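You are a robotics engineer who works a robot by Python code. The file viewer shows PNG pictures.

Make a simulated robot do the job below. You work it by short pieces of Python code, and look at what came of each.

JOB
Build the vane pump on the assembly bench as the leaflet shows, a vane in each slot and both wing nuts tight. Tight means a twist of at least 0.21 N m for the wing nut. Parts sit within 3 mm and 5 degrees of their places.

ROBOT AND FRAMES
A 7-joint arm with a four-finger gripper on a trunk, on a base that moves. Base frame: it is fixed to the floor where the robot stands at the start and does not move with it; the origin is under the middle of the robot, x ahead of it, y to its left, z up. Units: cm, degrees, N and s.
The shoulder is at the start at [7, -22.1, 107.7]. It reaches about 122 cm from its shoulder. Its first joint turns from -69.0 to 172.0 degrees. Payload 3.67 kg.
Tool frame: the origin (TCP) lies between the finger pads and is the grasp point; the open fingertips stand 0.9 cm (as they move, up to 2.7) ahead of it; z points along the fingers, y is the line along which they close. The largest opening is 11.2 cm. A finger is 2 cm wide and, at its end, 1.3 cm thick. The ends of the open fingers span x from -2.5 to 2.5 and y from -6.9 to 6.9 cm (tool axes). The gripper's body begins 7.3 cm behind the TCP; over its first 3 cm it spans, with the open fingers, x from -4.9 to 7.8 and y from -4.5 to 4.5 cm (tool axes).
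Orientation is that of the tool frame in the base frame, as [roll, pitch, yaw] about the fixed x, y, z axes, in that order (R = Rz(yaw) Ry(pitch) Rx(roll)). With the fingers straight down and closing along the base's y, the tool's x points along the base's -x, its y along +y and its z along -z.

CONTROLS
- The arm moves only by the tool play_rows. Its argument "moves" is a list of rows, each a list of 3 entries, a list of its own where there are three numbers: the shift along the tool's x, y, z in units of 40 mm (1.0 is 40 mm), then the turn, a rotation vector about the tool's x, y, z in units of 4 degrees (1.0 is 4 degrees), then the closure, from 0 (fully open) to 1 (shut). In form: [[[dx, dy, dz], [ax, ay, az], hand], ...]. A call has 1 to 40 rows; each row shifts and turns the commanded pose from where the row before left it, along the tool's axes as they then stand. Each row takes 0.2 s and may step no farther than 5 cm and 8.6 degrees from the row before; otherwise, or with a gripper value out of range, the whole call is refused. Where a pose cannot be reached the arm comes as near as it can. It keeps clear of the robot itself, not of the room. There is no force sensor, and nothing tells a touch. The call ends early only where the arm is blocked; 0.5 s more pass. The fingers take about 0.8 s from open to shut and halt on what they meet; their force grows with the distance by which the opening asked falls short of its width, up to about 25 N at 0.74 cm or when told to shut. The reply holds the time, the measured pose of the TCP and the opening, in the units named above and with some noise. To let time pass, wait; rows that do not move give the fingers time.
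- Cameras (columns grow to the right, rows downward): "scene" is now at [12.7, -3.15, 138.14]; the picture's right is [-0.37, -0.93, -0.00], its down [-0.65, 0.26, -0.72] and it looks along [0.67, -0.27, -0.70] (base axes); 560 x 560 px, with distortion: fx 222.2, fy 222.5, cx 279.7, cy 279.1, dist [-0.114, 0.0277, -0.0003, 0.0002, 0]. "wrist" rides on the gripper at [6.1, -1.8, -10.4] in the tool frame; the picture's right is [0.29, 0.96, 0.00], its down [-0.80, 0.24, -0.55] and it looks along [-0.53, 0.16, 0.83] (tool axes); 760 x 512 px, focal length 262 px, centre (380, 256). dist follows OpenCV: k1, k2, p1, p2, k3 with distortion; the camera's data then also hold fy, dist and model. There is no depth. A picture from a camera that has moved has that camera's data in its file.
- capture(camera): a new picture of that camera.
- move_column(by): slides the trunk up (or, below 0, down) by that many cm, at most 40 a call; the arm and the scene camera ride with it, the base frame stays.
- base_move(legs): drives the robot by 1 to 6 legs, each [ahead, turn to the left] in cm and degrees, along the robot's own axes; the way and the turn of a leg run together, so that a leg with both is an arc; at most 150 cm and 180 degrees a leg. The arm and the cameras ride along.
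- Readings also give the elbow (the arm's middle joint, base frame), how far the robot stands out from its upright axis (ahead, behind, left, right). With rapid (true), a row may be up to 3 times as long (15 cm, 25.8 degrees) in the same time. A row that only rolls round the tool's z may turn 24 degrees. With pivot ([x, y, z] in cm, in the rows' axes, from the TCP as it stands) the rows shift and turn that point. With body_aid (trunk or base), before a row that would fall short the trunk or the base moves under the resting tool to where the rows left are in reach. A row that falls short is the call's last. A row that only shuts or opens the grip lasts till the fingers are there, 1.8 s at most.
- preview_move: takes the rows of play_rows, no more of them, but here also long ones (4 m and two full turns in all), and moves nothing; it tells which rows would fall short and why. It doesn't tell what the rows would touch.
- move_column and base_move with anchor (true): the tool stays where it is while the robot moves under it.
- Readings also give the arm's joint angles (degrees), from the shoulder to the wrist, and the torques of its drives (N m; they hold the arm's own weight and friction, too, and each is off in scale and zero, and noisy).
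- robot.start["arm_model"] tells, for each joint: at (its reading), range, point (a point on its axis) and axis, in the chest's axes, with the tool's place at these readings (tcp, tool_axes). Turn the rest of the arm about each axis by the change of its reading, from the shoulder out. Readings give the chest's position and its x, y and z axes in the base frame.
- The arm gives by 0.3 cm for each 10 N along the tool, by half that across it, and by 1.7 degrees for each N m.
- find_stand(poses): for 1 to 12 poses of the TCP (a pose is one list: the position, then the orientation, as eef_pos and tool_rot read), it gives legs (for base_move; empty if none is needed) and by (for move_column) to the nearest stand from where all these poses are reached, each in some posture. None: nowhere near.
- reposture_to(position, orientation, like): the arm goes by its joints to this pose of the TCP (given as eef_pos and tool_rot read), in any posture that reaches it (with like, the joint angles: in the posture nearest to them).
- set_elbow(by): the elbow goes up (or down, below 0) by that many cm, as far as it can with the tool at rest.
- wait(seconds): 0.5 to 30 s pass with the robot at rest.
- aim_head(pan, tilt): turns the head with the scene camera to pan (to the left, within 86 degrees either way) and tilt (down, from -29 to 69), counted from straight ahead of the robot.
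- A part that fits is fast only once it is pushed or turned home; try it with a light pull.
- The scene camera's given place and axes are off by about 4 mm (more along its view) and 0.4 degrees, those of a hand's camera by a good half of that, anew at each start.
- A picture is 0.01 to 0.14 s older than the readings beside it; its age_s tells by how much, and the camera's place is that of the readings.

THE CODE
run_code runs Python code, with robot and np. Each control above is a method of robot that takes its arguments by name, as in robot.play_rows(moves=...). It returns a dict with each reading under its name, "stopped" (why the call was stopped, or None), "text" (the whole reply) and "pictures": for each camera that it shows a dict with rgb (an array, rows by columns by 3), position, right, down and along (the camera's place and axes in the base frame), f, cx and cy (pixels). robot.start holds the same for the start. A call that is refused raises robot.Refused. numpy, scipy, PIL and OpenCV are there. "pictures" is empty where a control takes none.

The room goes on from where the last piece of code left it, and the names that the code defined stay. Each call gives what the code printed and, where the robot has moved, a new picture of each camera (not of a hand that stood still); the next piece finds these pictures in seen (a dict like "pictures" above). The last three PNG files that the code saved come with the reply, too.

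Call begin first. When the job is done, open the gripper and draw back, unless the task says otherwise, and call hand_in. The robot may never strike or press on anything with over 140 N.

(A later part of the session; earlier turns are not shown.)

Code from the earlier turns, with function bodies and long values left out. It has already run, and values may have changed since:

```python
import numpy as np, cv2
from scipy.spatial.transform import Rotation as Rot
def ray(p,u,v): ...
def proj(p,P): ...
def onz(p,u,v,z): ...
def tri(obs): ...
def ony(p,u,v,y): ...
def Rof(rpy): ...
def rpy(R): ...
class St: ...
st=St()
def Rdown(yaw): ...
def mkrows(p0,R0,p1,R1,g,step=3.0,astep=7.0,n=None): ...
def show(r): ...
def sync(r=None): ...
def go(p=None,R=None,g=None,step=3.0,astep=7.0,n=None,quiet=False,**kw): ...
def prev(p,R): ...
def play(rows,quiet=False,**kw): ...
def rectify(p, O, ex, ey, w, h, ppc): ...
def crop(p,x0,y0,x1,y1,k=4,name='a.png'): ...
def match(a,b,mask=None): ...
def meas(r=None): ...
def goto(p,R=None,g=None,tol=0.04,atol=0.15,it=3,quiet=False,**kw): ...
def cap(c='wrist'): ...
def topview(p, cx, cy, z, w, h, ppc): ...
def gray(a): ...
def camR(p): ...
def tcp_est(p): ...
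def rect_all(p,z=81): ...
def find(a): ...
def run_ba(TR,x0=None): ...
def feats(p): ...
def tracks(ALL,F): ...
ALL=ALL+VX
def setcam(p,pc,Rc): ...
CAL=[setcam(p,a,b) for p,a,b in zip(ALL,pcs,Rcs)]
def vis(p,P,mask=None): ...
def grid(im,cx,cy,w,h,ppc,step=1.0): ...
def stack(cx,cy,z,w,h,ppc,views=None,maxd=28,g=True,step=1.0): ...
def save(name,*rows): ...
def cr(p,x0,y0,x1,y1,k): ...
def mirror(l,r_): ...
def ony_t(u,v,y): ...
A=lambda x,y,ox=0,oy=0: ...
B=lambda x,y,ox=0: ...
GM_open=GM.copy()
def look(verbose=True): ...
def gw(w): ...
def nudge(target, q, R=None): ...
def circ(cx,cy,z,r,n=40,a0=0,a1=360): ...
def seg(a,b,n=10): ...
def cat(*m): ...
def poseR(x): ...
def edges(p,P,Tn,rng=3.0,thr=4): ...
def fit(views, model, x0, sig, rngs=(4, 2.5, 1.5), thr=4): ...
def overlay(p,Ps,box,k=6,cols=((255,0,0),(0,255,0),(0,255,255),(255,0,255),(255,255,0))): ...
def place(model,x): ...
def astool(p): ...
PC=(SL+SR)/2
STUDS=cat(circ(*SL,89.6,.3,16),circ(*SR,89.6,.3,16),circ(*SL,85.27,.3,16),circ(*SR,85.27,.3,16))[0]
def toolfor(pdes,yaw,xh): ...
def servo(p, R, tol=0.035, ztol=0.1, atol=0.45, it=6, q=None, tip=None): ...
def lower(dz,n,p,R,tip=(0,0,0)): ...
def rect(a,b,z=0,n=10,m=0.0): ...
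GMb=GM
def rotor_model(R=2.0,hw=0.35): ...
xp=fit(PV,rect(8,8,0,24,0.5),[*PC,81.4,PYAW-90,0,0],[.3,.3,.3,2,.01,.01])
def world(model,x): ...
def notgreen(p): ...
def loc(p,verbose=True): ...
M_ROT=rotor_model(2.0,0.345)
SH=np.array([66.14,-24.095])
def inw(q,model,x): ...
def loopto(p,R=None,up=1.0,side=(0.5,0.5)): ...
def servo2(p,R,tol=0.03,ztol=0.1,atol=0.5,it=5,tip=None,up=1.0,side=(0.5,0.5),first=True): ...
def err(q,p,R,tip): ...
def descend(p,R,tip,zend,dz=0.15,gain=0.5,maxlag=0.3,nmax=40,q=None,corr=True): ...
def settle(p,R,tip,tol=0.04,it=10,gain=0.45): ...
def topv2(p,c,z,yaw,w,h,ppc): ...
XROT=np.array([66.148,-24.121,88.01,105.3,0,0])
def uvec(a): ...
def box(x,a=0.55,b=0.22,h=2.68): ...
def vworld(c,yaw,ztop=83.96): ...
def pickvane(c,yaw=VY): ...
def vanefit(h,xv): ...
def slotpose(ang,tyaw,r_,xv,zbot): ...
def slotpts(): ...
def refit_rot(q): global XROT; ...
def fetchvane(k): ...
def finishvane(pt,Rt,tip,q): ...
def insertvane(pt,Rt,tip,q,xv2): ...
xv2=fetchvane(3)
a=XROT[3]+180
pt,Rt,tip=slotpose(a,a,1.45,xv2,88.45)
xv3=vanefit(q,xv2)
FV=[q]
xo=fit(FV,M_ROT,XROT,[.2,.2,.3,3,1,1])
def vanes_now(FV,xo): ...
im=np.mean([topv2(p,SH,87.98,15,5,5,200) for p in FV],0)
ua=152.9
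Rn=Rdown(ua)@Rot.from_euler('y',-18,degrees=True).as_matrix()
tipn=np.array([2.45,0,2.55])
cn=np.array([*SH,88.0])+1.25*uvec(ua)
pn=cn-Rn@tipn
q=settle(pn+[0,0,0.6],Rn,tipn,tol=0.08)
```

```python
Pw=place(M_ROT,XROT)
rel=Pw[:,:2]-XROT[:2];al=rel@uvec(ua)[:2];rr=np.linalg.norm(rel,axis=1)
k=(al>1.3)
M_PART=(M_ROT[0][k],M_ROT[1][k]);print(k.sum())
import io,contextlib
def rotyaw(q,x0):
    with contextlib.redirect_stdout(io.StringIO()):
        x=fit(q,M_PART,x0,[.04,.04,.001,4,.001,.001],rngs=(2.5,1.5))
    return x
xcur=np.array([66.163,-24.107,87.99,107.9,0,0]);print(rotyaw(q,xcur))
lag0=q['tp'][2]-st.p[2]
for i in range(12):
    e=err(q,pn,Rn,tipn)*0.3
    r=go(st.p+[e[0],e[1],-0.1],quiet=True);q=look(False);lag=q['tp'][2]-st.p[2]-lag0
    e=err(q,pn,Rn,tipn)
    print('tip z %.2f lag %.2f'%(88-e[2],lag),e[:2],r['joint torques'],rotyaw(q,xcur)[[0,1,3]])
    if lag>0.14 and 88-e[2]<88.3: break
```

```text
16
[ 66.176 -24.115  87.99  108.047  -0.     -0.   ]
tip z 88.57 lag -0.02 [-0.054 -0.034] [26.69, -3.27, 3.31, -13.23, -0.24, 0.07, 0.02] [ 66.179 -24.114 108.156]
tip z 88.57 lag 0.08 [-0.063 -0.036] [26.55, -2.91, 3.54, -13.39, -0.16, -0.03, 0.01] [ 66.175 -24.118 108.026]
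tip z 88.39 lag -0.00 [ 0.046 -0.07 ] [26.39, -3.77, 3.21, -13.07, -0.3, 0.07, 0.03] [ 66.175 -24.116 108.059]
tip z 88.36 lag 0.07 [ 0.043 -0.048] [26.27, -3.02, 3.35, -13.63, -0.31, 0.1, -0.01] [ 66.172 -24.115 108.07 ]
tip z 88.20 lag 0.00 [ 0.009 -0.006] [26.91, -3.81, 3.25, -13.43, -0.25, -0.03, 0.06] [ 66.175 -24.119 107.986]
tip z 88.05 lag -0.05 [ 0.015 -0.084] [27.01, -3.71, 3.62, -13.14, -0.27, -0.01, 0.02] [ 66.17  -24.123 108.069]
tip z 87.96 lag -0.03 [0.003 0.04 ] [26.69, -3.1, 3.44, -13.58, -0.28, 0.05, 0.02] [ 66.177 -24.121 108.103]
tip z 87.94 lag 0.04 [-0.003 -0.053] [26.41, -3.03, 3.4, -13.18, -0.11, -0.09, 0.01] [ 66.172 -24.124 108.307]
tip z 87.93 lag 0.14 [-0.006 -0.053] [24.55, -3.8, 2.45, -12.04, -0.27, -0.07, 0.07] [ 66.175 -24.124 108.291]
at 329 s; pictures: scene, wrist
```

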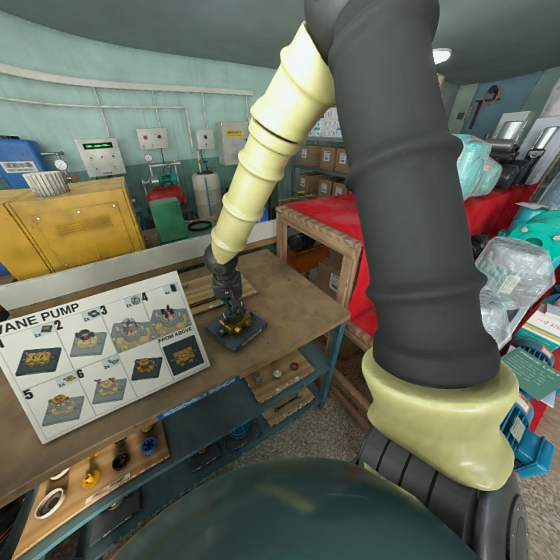

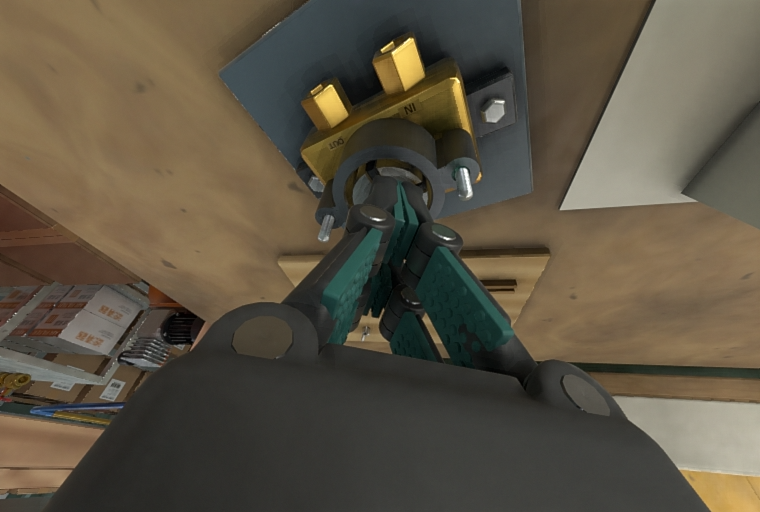

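```python
tg=uvec(ua-90)
for i in range(14):
    r=go(st.p+0.03*tg,quiet=True);q=look(False)
    e=err(q,pn,Rn,tipn);x=rotyaw(q,xcur);xcur[3]=x[3]
    print('tip z %.2f'%(88-e[2]),'tang %.3f'%(-e@tg),r['joint torques'],x[[0,1,3]])
    if x[3]<105.8: break
go(st.p+[0,0,0.8],quiet=True);q=look(False);print(rotyaw(q,xcur))
go(st.p+[0,0,2.5],quiet=True)
go([66.5,-25,93.3],Rdown(150),g=gw(7));q=look(False)
xo=fit(q,M_ROT,xcur,[.2,.2,.01,4,.01,.01])
save('a.png',[grid(topv2(q,SH,87.98,15,5,5,160),0,0,5,5,160,0.5)])
```

```text
tip z 87.93 tang 0.051 [24.83, -4.21, 4.09, -12.65, -0.07, 0.52, 0.03] [ 66.171 -24.121 108.141]
tip z 87.93 tang 0.075 [25.17, -3.17, 3.97, -12.43, -0.02, 0.33, 0.01] [ 66.182 -24.108 108.137]
tip z 87.93 tang 0.078 [24.7, -4.1, 4.33, -12.81, 0.04, 0.43, 0.12] [ 66.183 -24.107 108.111]
tip z 87.93 tang 0.098 [24.92, -4.09, 3.95, -12.79, -0.06, 0.54, 0.08] [ 66.188 -24.104 107.897]
tip z 87.92 tang 0.145 [24.81, -3.82, 4.09, -11.45, 0.04, 0.25, 0.09] [ 66.183 -24.093 107.806]
tip z 87.92 tang 0.174 [25.38, -2.35, 2.31, -11.13, -0.21, -0.48, 0.01] [ 66.15  -24.126 108.303]
tip z 87.92 tang 0.173 [25.11, -3.74, 2.28, -11.56, -0.25, -0.42, 0.06] [ 66.157 -24.126 108.125]
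tip z 87.92 tang 0.174 [24.86, -3.46, 2.86, -12.02, -0.07, -0.27, 0.0] [ 66.156 -24.127 108.091]
tip z 87.92 tang 0.170 [24.98, -3.71, 2.51, -11.71, -0.21, -0.24, 0.02] [ 66.154 -24.129 108.331]
tip z 87.93 tang 0.195 [25.29, -2.79, 3.42, -13.5, -0.2, 0.08, 0.0] [ 66.17  -24.132 107.988]
tip z 87.92 tang 0.205 [25.56, -3.92, 4.4, -12.37, -0.09, 0.67, 0.1] [ 66.171 -24.126 107.97 ]
tip z 87.92 tang 0.232 [23.2, -4.13, 4.36, -11.61, 0.18, 0.61, 0.06] [ 66.175 -24.115 107.745]
tip z 87.93 tang 0.301 [25.14, -3.37, 4.09, -11.06, 0.17, 0.16, 0.06] [ 66.176 -24.091 107.85 ]
tip z 87.93 tang 0.324 [24.79, -2.81, 4.17, -12.62, 0.07, 0.42, 0.05] [ 66.177 -24.088 107.815]
[ 66.181 -24.094  87.99  107.704   0.     -0.   ]
t 338.2 pos [66.51, -25.16, 93.34] rot [-179.7, 0.0, 149.9] w 6.99 q [148.4, 26.0, 16.8, 114.8, -44.1, -47.5, 65.1] stop None
fit [ 66.181 -24.08   87.987 107.733   0.     -0.   ] n 88 med 0.15
at 338 s; pictures: scene, wrist, a.png
```

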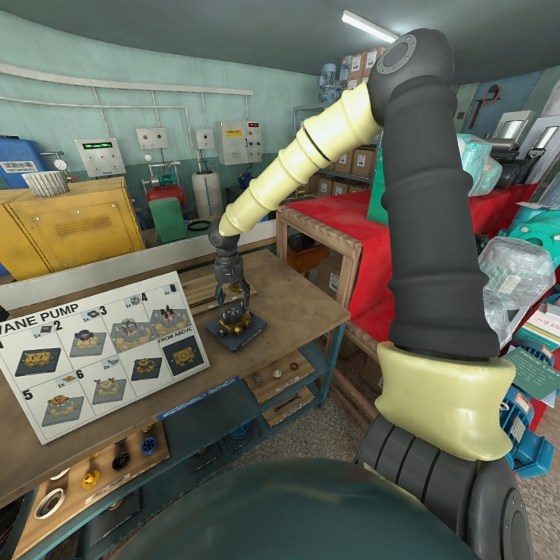

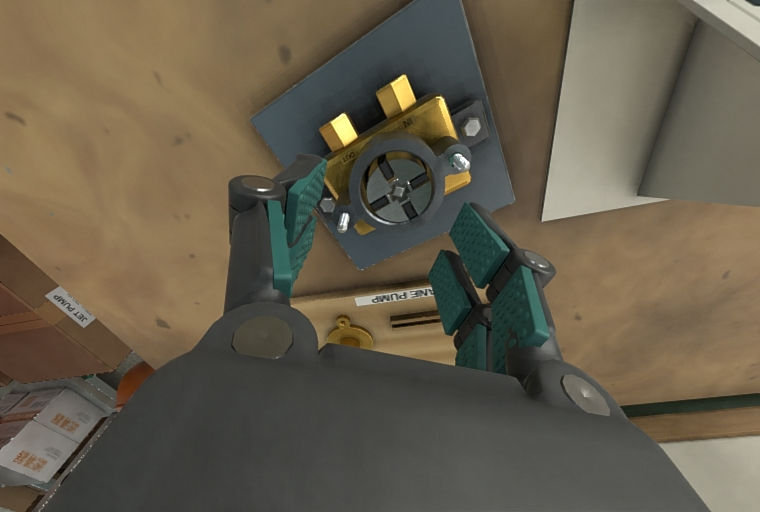

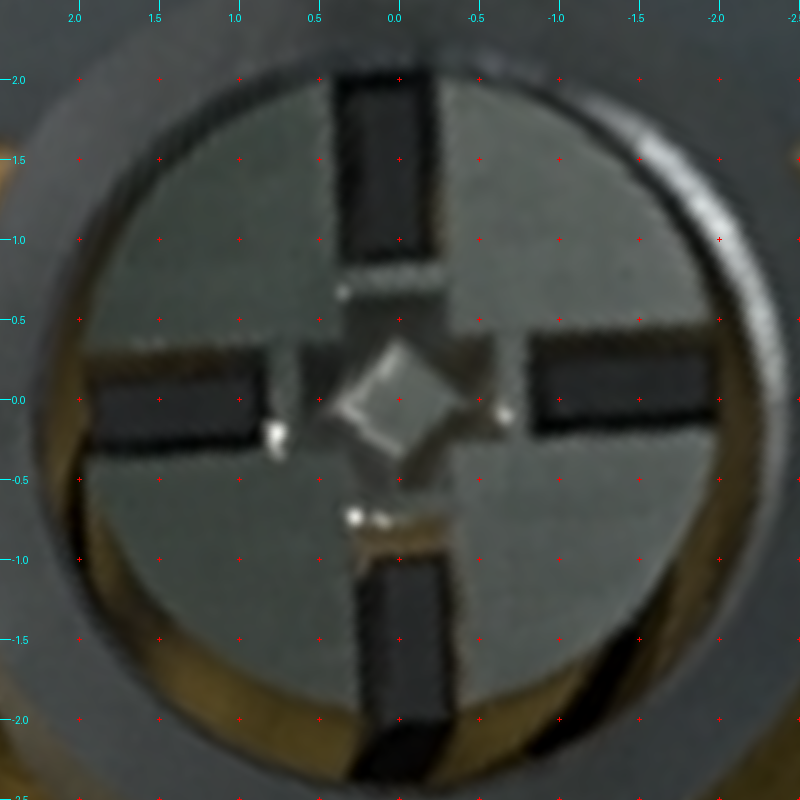

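```python
FV=[q]
for p,yaw in [([66.3,-25.5,92.5],105),([68.5,-25,92.5],150),([68.5,-24,92.5],195),([66.8,-24,92.5],230),([66,-22.5,92.5],270),([65.5,-21.5,92.5],290)]:
    go(p,Rdown(yaw),g=gw(7),quiet=True);FV.append(look(False))
xo=fit(FV,M_ROT,XROT,[.2,.2,.3,3,1,1])
vanes_now(FV,xo)
im=np.mean([topv2(p,SH,87.98,15,5,5,200) for p in FV],0)
save('a.png',[grid(np.clip(im*1.3,0,255),0,0,5,5,200,0.25)])
```

```text
fit [ 66.178 -24.073  87.994 107.688   0.361   0.092] n 616 med 0.2
fit [ 65.717 -22.721  87.973 107.249   0.     -0.   ] n 167 med 0.28
  vane 0 r 1.44 side 0.05 z 87.97 yaw off 2.2
fit [ 64.737 -24.55   88.    197.273  -0.      0.   ] n 151 med 0.4
  vane 1 r 1.47 side 0.08 z 88.00 yaw off 2.3
fit [ 66.608 -25.457  87.938 288.816  -0.      0.   ] n 165 med 0.31
  vane 2 r 1.44 side 0.10 z 87.94 yaw off 3.8
fit [ 67.518 -23.647  87.961 377.654  -0.      0.   ] n 168 med 0.26
  vane 3 r 1.45 side 0.08 z 87.96 yaw off 2.7
at 348 s; pictures: scene, wrist, a.png
```

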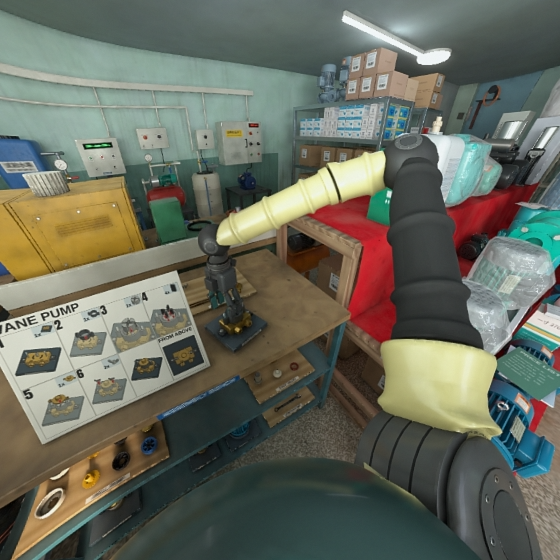

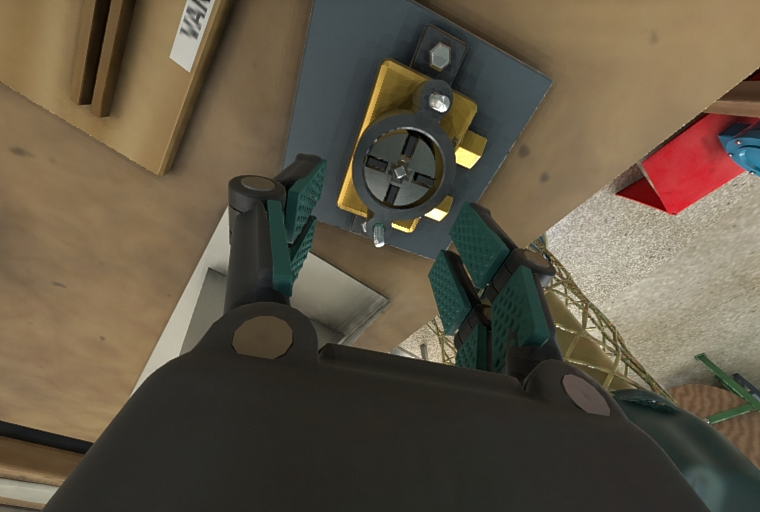

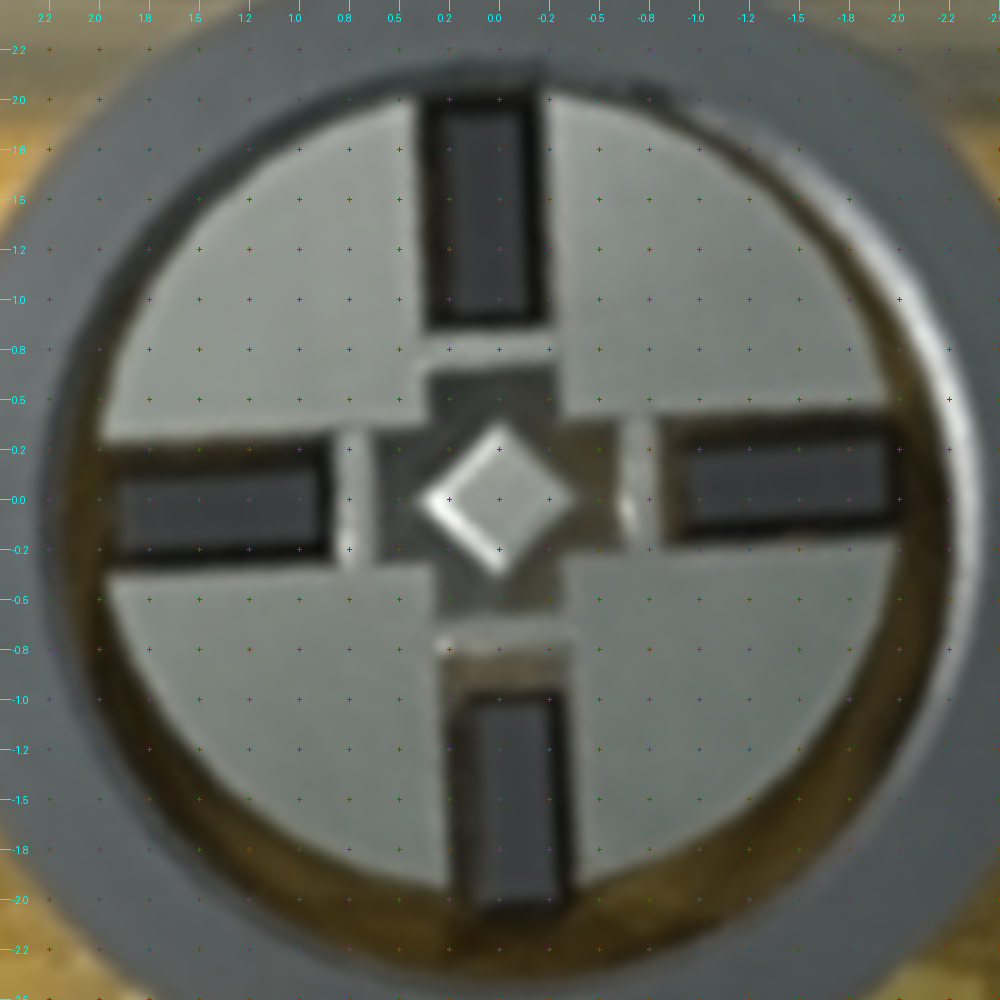

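```python
M_COV=cat(circ(0,0,0,2.93,20,20,160),circ(0,0,0,2.93,20,200,340),circ(3.8,0,0,.84,24,-115,115),circ(-3.8,0,0,.84,24,65,295))
go([st.p[0],st.p[1],95],quiet=True)
go([76,-28,95],Rdown(220),g=gw(4.2),quiet=True)
go([86.57,-34.1,91],Rdown(175.9),quiet=True);q0=look()
go([86.57,-34.1,87.5],quiet=True);q=look()
GM=GM_open
cv_=[p for p in CAL if np.linalg.norm(p['position']-[86.5,-34,82])<25 and vis(p,circ(86.57,-34.1,82,4.5)[0]).all()];print(len(cv_))
xc=fit(cv_,M_COV,[86.57,-34.1,81.8,175.9,0,0],[.3,.3,.3,3,.01,.01])
GM=GMb
save('a.png',[overlay(q,[place(M_COV,xc),circ(*xc[:2],83.4,1.3)[0]],(310,100,460,270),6)])
```

```text
loc n 58 3 in (48, 2) corr [ 0.099  0.031  0.035 -0.003 -0.015 -0.033] tcp [ 86.871 -34.21   91.197] [-179.971    0.017  175.558]
loc n 42 0 in (34, 0) corr [ 0.006 -0.029 -0.046 -0.023 -0.01   0.011] tcp [ 86.838 -34.209  87.61 ] [-179.863    0.058  175.711]
5
fit [ 86.566 -34.124  81.848 175.851   0.001  -0.   ] n 440 med 0.2
at 354 s; pictures: scene, wrist, a.png
```

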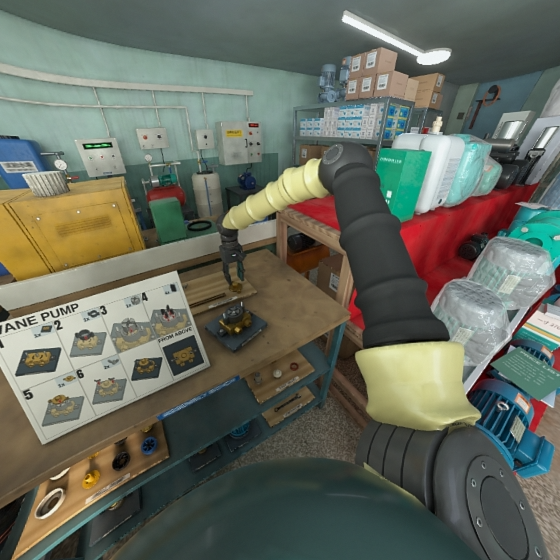

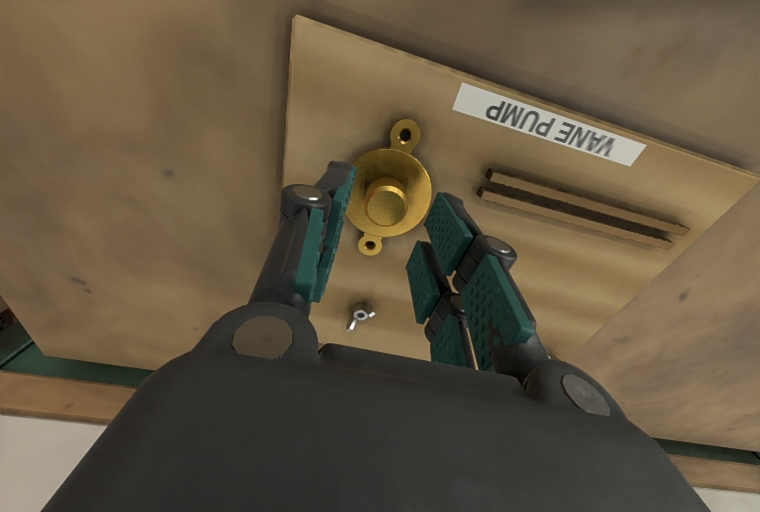

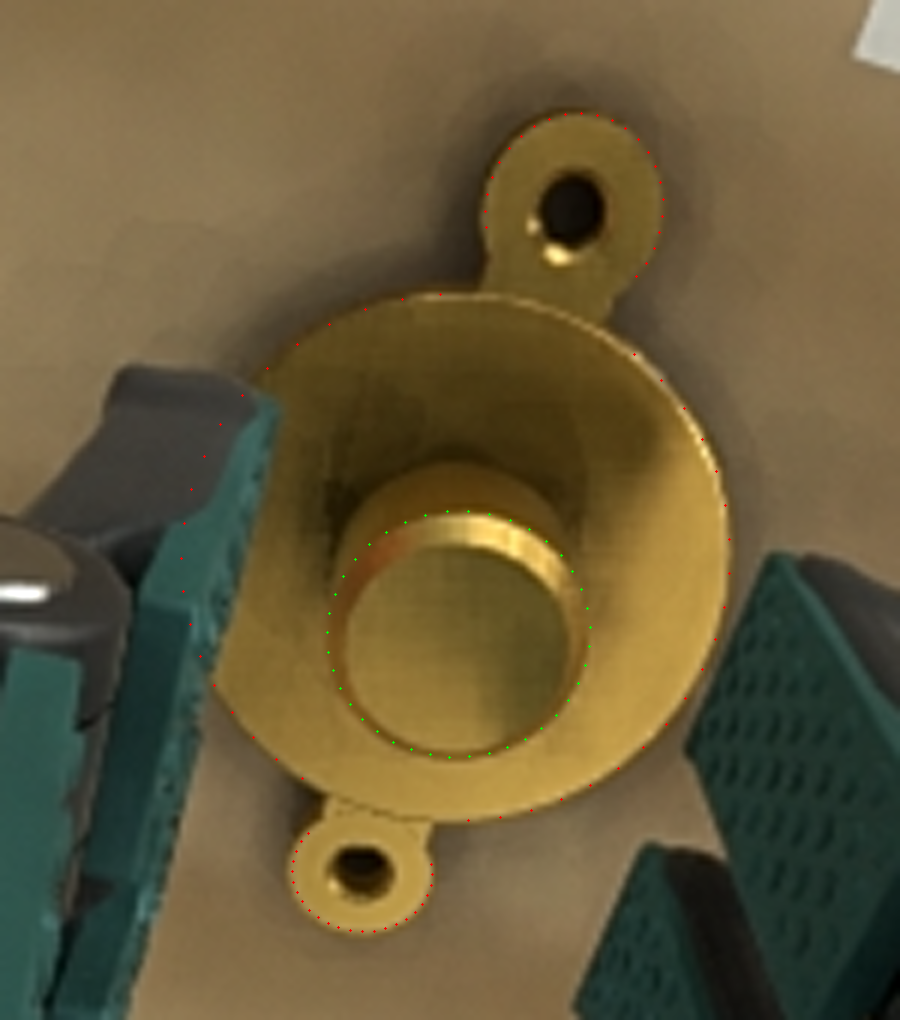

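```python
R=Rdown(175.85);p=np.array([*xc[:2],84.85])-R@[-0.07,-0.02,0]
go(st.p+err(q,p,R,(0,0,2)),(R@q['tR'].T)@st.R,quiet=True,step=1)
q=settle(p,R,(0,0,2),tol=0.06)
go(g=gw(2.2),n=1);go(g=1.0,n=2)
q=look();xe=np.r_[q['tR'].T@(xc[:3]-q['tp']),0,0,0];print(xe)
go(st.p+[0,0,1.5],step=0.75,quiet=True);go([st.p[0],st.p[1],96],quiet=True)
h0=cap()
M_COVH=cat(circ(0,0,0,2.93,10,18,32),circ(0,0,0,2.93,10,-32,-18),circ(3.8,0,0,.84,30,-115,115),circ(-3.8,0,0,.84,20,100,260),circ(0,0,-1.55,1.3,12,-60,60),circ(0,0,-1.55,1.3,12,130,230))
xh=fit(astool(h0),M_COVH,xe,[.2,.2,.05,3,1,1])
save('b.png',[overlay(astool(h0),[place(M_COVH,xh)],(320,120,450,300),6)])
go([76,-28,96],Rdown(135),quiet=True)
pt,Rt=toolfor([*PC,89.7+0.35+0.57],104.9,xh);tip=xh[:3]+[0,0,0.57]
go(pt+[0,0,2],Rt);q=look()
go(st.p+err(q,pt,Rt,tip),(Rt@q['tR'].T)@st.R,quiet=True,step=1)
q=settle(pt,Rt,tip)
xh2=fit(astool(q),M_COVH,xh,[.2,.2,.05,3,1,1]);print(rpy(q['tR']),rpy(Rt))
save('a.png',[overlay(q,[inw(q,M_COVH,xh),STUDS],(320,110,450,290),6)])
```

```text
e [ 0.065  0.109 -0.011]
 e [ 0.064  0.111 -0.046]
 e [-0.091 -0.026  0.007]
 e [ 0.033 -0.062  0.036]
 e [ 0.072 -0.034 -0.059]
 e [ 0.062 -0.025 -0.062]
 e [-0.013 -0.058 -0.031]
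t 358.9 pos [86.45, -34.04, 85.02] rot [-179.9, 0.2, 176.2] w 2.39 q [125.0, 29.2, 24.8, 82.0, -45.9, -56.5, 24.6] stop None
t 359.6 pos [86.42, -34.05, 85.02] rot [-179.8, 0.2, 175.8] w 2.39 q [125.1, 29.2, 24.7, 82.1, -45.9, -56.4, 24.9] stop None
loc n 48 0 in (31, 0) corr [ 0.017  0.048  0.028  0.038 -0.007  0.039] tcp [ 86.455 -34.067  84.987] [-179.864    0.183  175.876]
[-0.105 -0.041  3.139  0.     0.     0.   ]
fit [-0.011 -0.032  3.096  0.091  0.256  0.504] n 85 med 0.2
t 364.7 pos [66.07, -24.07, 95.92] rot [179.6, 0.8, 104.7] w 2.39 q [153.3, 15.6, 9.4, 115.4, -28.3, -42.5, 98.3] stop None
loc n 38 85 in (33, 72) corr [-0.032 -0.033  0.02  -0.009 -0.021 -0.025] tcp [ 66.111 -24.107  95.902] [179.588   0.795 104.687]
 e [ 0.031 -0.015  0.095]
fit [-0.    -0.033  3.083  0.003  0.783  0.694] n 82 med 0.33
[-179.941    0.226  105.308] [179.744   0.505 104.989]
at 366 s; pictures: scene, wrist, b.png, a.png
```

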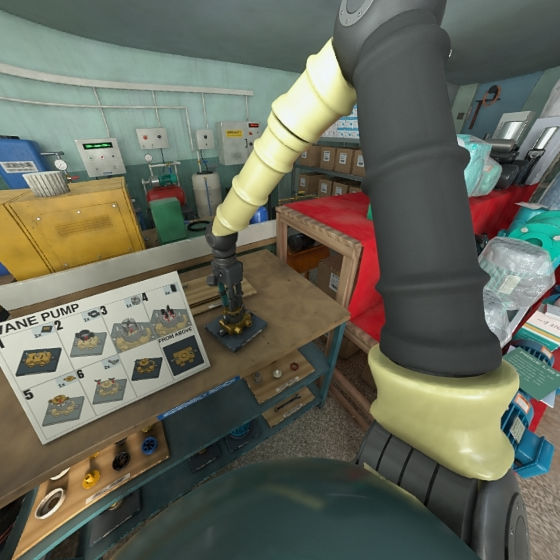

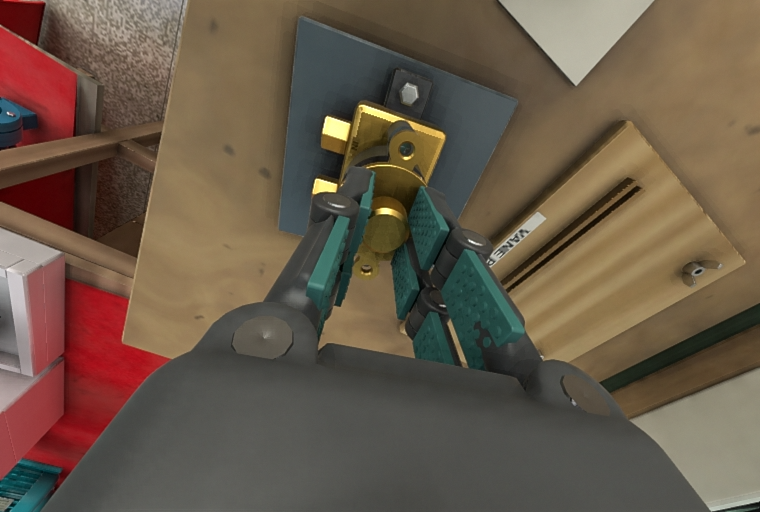

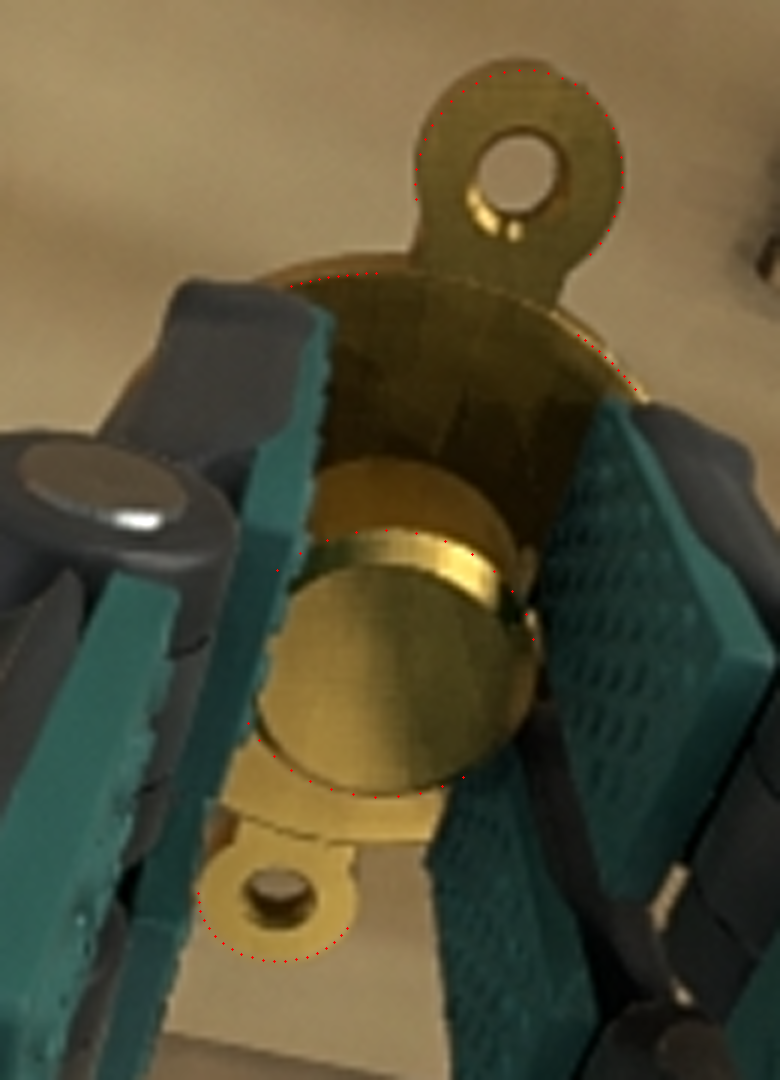

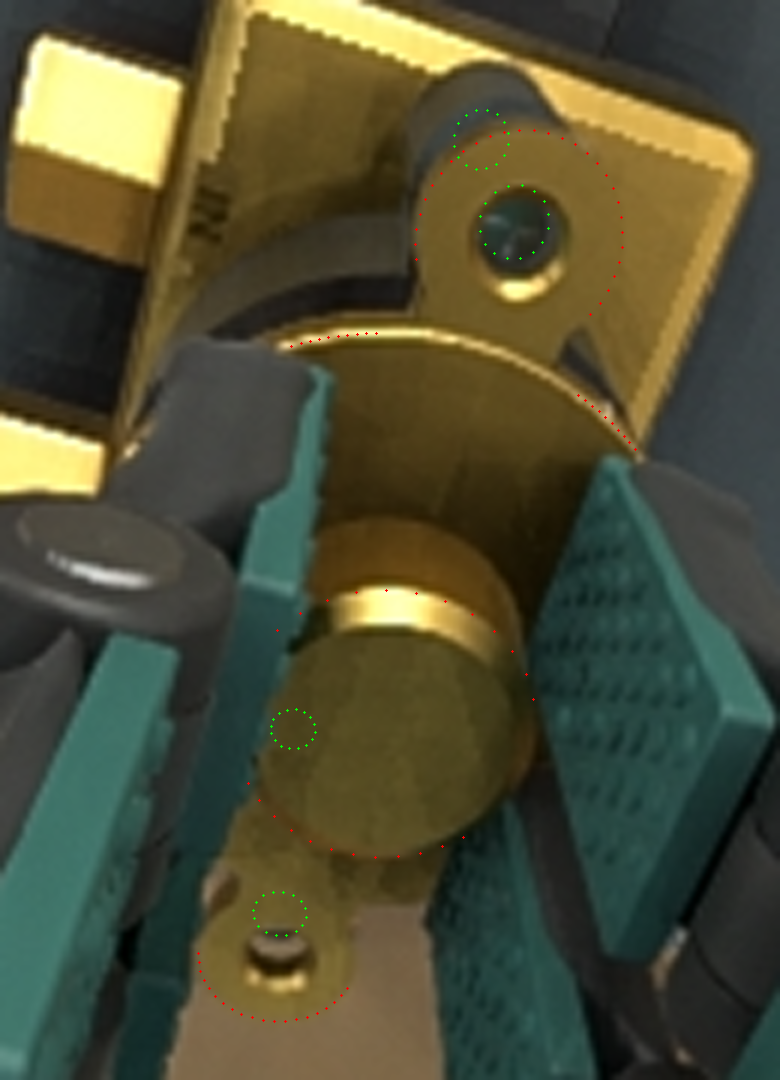

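```python
q=descend(pt,Rt,tip,pt[2]-1.0,q=q,maxlag=0.25)
if q['tp'][2]<pt[2]-0.9:
    zs=88.06+0.57+xh[2]
    q=descend(pt,Rt,tip,zs-0.3,dz=0.2,gain=0.3,q=q,maxlag=0.28,nmax=12)
    print('seat z',zs)
xh2=fit(astool(q),M_COVH,xh,[.2,.2,.05,3,1,1])
```

```text
z 93.53 lag 0.05 xy [-0.127  0.017] tq [29.34, -7.52, 5.54, -15.14, 0.04, -0.01, 0.07] w 2.39
z 93.38 lag 0.06 xy [-0.044 -0.048] tq [28.62, -6.77, 5.51, -14.38, 0.27, 0.12, 0.01] w 2.39
z 93.11 lag -0.06 xy [-0.02  -0.001] tq [28.94, -5.94, 5.18, -15.52, -0.03, -0.02, 0.02] w 2.39
z 92.99 lag -0.03 xy [ 0.03  -0.005] tq [29.41, -7.03, 5.28, -15.09, -0.03, -0.04, 0.04] w 2.39
z 92.82 lag -0.05 xy [-0.006  0.047] tq [29.22, -6.62, 5.28, -15.35, -0.02, 0.03, 0.02] w 2.39
z 92.82 lag 0.06 xy [-0.008  0.051] tq [29.49, -6.98, 5.33, -15.15, 0.05, -0.07, 0.05] w 2.39
z 92.69 lag 0.03 xy [0.055 0.055] tq [29.26, -6.86, 5.77, -15.26, 0.04, -0.36, 0.01] w 2.39
z 92.54 lag 0.06 xy [ 0.043 -0.042] tq [29.42, -7.08, 6.19, -13.77, 0.35, -0.13, 0.02] w 2.39
z 92.19 lag -0.10 xy [ 0.035 -0.041] tq [29.51, -7.14, 5.97, -13.68, 0.34, -0.4, 0.0] w 2.39
z 92.07 lag -0.02 xy [0.032 0.028] tq [29.39, -6.71, 5.5, -15.42, -0.04, -0.15, 0.02] w 2.39
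z 91.94 lag 0.05 xy [0.071 0.009] tq [29.56, -6.98, 5.35, -14.05, 0.05, -0.47, -0.03] w 2.39
z 91.79 lag 0.10 xy [-0.005 -0.024] tq [29.5, -7.07, 5.45, -13.83, 0.2, -0.17, 0.04] w 2.39
z 91.79 lag 0.30 xy [ 0.027 -0.035] tq [26.79, -5.75, 4.7, -13.5, 0.06, -0.07, -0.04] w 2.39
LAG
seat z 91.72604230189019
fit [-0.04  -0.043  3.148 -0.244  1.422  0.536] n 81 med 0.36
at 372 s; pictures: scene, wrist
```

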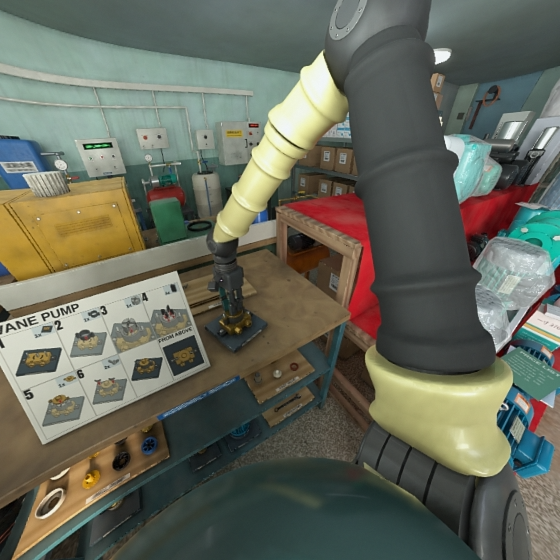

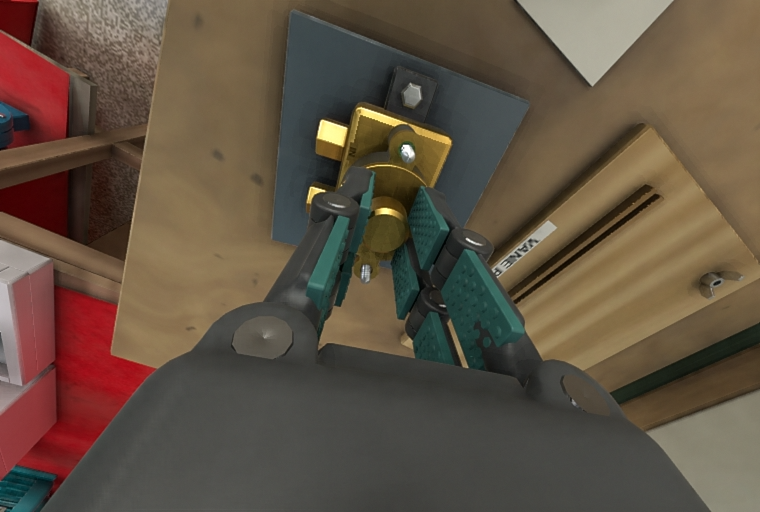

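```python
go(st.p+[0,0,0.25],quiet=True)
go(g=gw(3.6),n=1,quiet=True);go(st.p+[0,0,2.5],step=1.2,quiet=True)
CV=[]
for p,yaw in [([66,-25,94],105),([68,-25,94],150),([68,-24,94],195),([66,-23,94],260)]:
    go(p,Rdown(yaw),g=gw(8),quiet=True);CV.append(look(False))
XCOV=fit(CV,M_COV,[*PC,88.63,105,0,0],[.2,.2,.3,3,1,1])
save('a.png',[stack(*PC,88.63,11,7,65,views=CV),stack(*PC,89.7,11,7,65,views=CV)],[stack(*PC,90.2,11,7,65,views=CV),stack(*PC,90.4,11,7,65,views=CV)])
# edges for the localiser: plate + cover
EW=cat(world(rect(8,8,0,24,0.5),xp),world(cat(circ(0,0,0,2.93,14,25,155),circ(0,0,0,2.93,14,205,335)),XCOV))
go([80,-28,96],Rdown(220),quiet=True,g=gw(6))
NV=[]
for p,yaw in [([96,-33.5,89],200),([97,-33.8,88],150),([97,-33.8,88],100),([98,-25,90],100),([99,-15.4,88],95),([99,-15.4,88],140),([99,-15.4,88],190)]:
    go(p,Rdown(yaw),quiet=True);NV.append(look())
save('b.png',[cr(NV[i],335,130,435,230,5) for i in (0,1,2)],[cr(NV[i],335,130,435,230,5) for i in (4,5,6)])
```

```text
fit [ 65.976 -24.167  88.689 105.011  -0.154   0.143] n 339 med 0.29
loc n 45 0 in (39, 0) corr [ 0.036  0.023 -0.     0.004 -0.003 -0.012] tcp [ 96.081 -33.748  88.984] [ 179.917   -0.453 -160.009]
loc n 1 0 in (1, 0) corr [ 0.011 -0.019  0.015 -0.006  0.001  0.005] tcp [ 97.076 -33.882  87.995] [-179.808    0.147  149.999]
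loc n 0 0 in (0, 0) corr [0. 0. 0. 0. 0. 0.] tcp [ 97.097 -33.855  88.075] [-179.73     0.001   99.701]
loc n 34 1 in (33, 1) corr [-0.008 -0.035  0.051 -0.     0.014  0.008] tcp [ 98.182 -25.122  89.852] [-179.695    0.102   99.811]
loc n 59 0 in (50, 0) corr [-0.018 -0.041  0.084 -0.006  0.029  0.033] tcp [ 98.939 -15.425  88.094] [-179.782    0.423   94.748]
loc n 0 0 in (0, 0) corr [0. 0. 0. 0. 0. 0.] tcp [ 99.121 -15.405  88.042] [-179.983    0.015  140.198]
loc n 4 0 in (4, 0) corr [ 0.03   0.016  0.017  0.003 -0.002 -0.002] tcp [ 99.045 -15.414  88.015] [-179.911    0.013 -170.011]
at 396 s; pictures: scene, wrist, a.png, b.png
```

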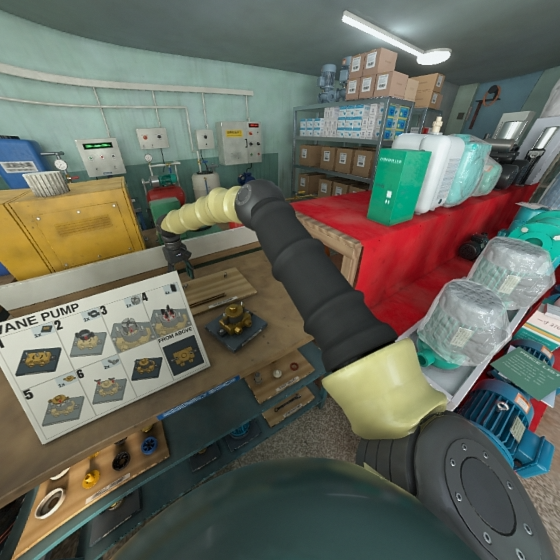

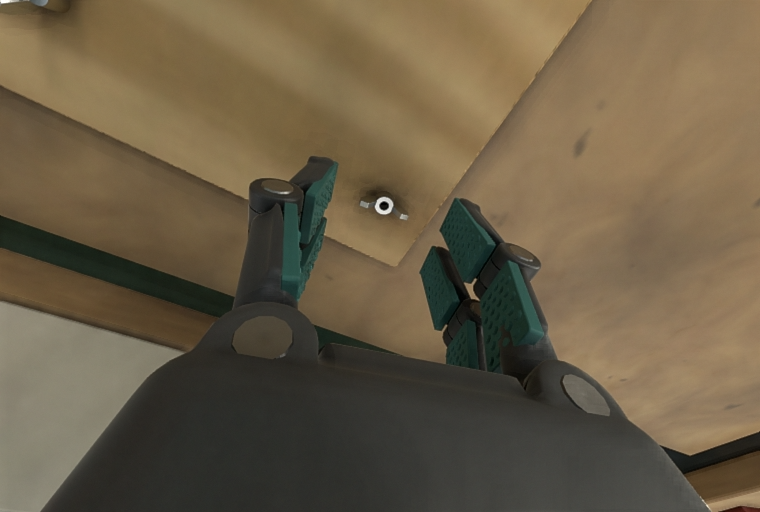

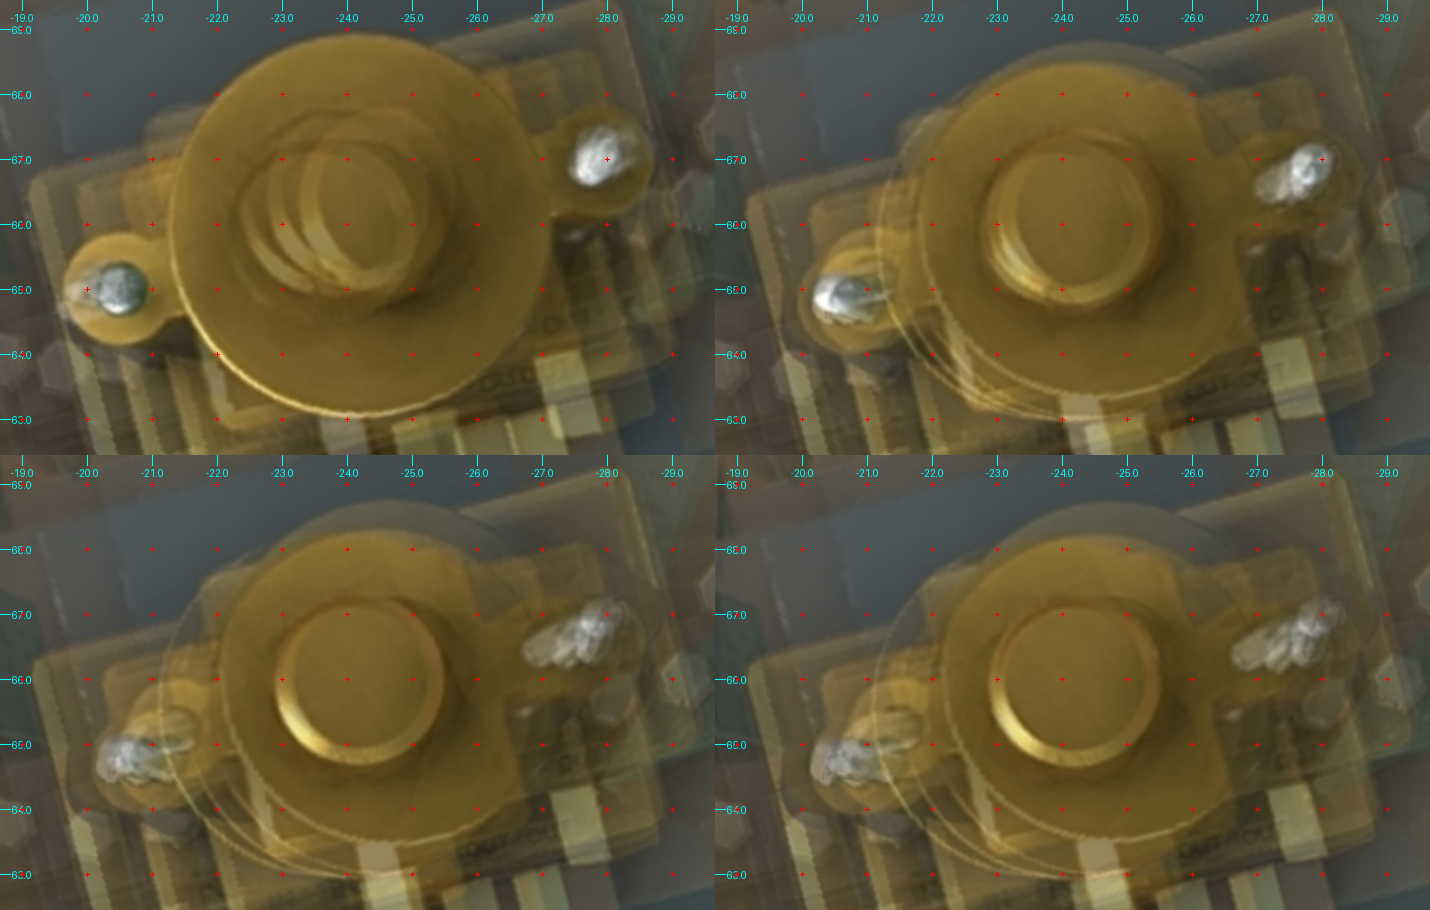

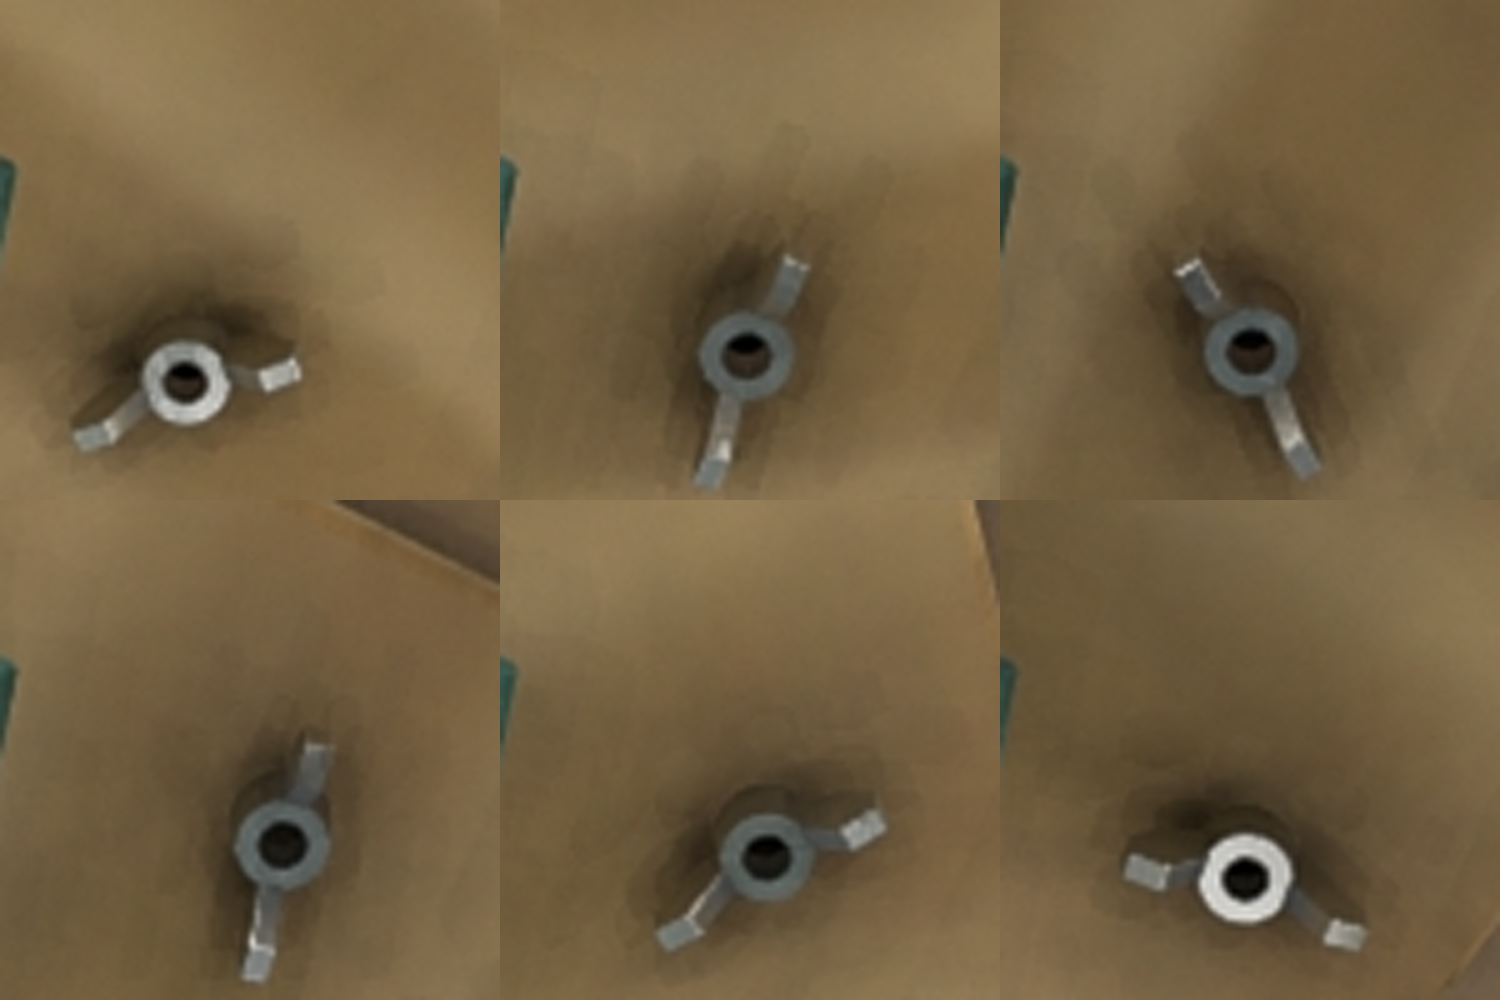

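```python
U=lambda x,y,c,r_:((x-500*c+.5)/5-.5+335,(y-500*r_+.5)/5-.5+130)
def t3(idx,pts,r_): return tri([(NV[i],*U(*pt_,c,r_)) for c,(i,pt_) in enumerate(zip(idx,pts))])
print('A hub',t3((0,1,2),[(185,382),(746,355),(1250,352)],0))
print('A w1',t3((0,1,2),[(280,375),(791,277),(1194,279)],0))
print('A w2',t3((0,1,2),[(92,437),(711,473),(1304,462)],0))
print('B hub',t3((4,5,6),[(283,846),(766,857),(1246,878)],1))
print('B w1',t3((4,5,6),[(314,762),(864,827),(1345,935)],1))
print('B w2',t3((4,5,6),[(257,966),(678,933),(1146,872)],1))
save('a.png',[stack(97.1,-33.85,z,4,4,90,views=NV[:3],step=0.5) for z in (82.2,82.6,83.0,83.2)],[stack(99.3,-15.25,z,4,4,90,views=NV[4:],step=0.5) for z in (82.2,82.6,83.0,83.2)])
# side profile of nut B from a view across its wings
side=[p for p in ALL if False]
ex=uvec(97)
ims=[rectify(p,np.array([99.3,-15.25,84])-2.2*ex,ex,[0,0,-1],4.4,3.4,100) for p in (NV[6],CAL[10],CAL[7])]
save('b.png',[np.clip(i*1.5,0,255).astype(np.uint8) for i in ims])
```

```text
A hub (array([ 97.187, -33.871,  82.079]), [array([-0. , -0.1]), array([0.1, 0.2]), array([-0.1, -0.1])])
A w1 (array([ 96.037, -33.072,  82.878]), [array([ 0.5, -0.4]), array([-0.1,  0.3]), array([0.3, 0.2])])
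A w2 (array([ 98.335, -34.62 ,  82.913]), [array([-0.3,  0.2]), array([0. , 0.1]), array([-0.3, -0.3])])
B hub (array([ 99.369, -15.198,  82.159]), [array([-0.3, -0.8]), array([-0.4,  0.7]), array([0. , 0.1])])
B w1 (array([ 99.2  , -13.839,  82.896]), [array([ 0. , -0.4]), array([-0.4,  0.6]), array([ 0.3, -0.2])])
B w2 (array([ 99.531, -16.524,  83.048]), [array([-0.2, -0.8]), array([-0.6,  0.7]), array([0.1, 0.2])])
at 396 s; pictures: a.png, b.png
```

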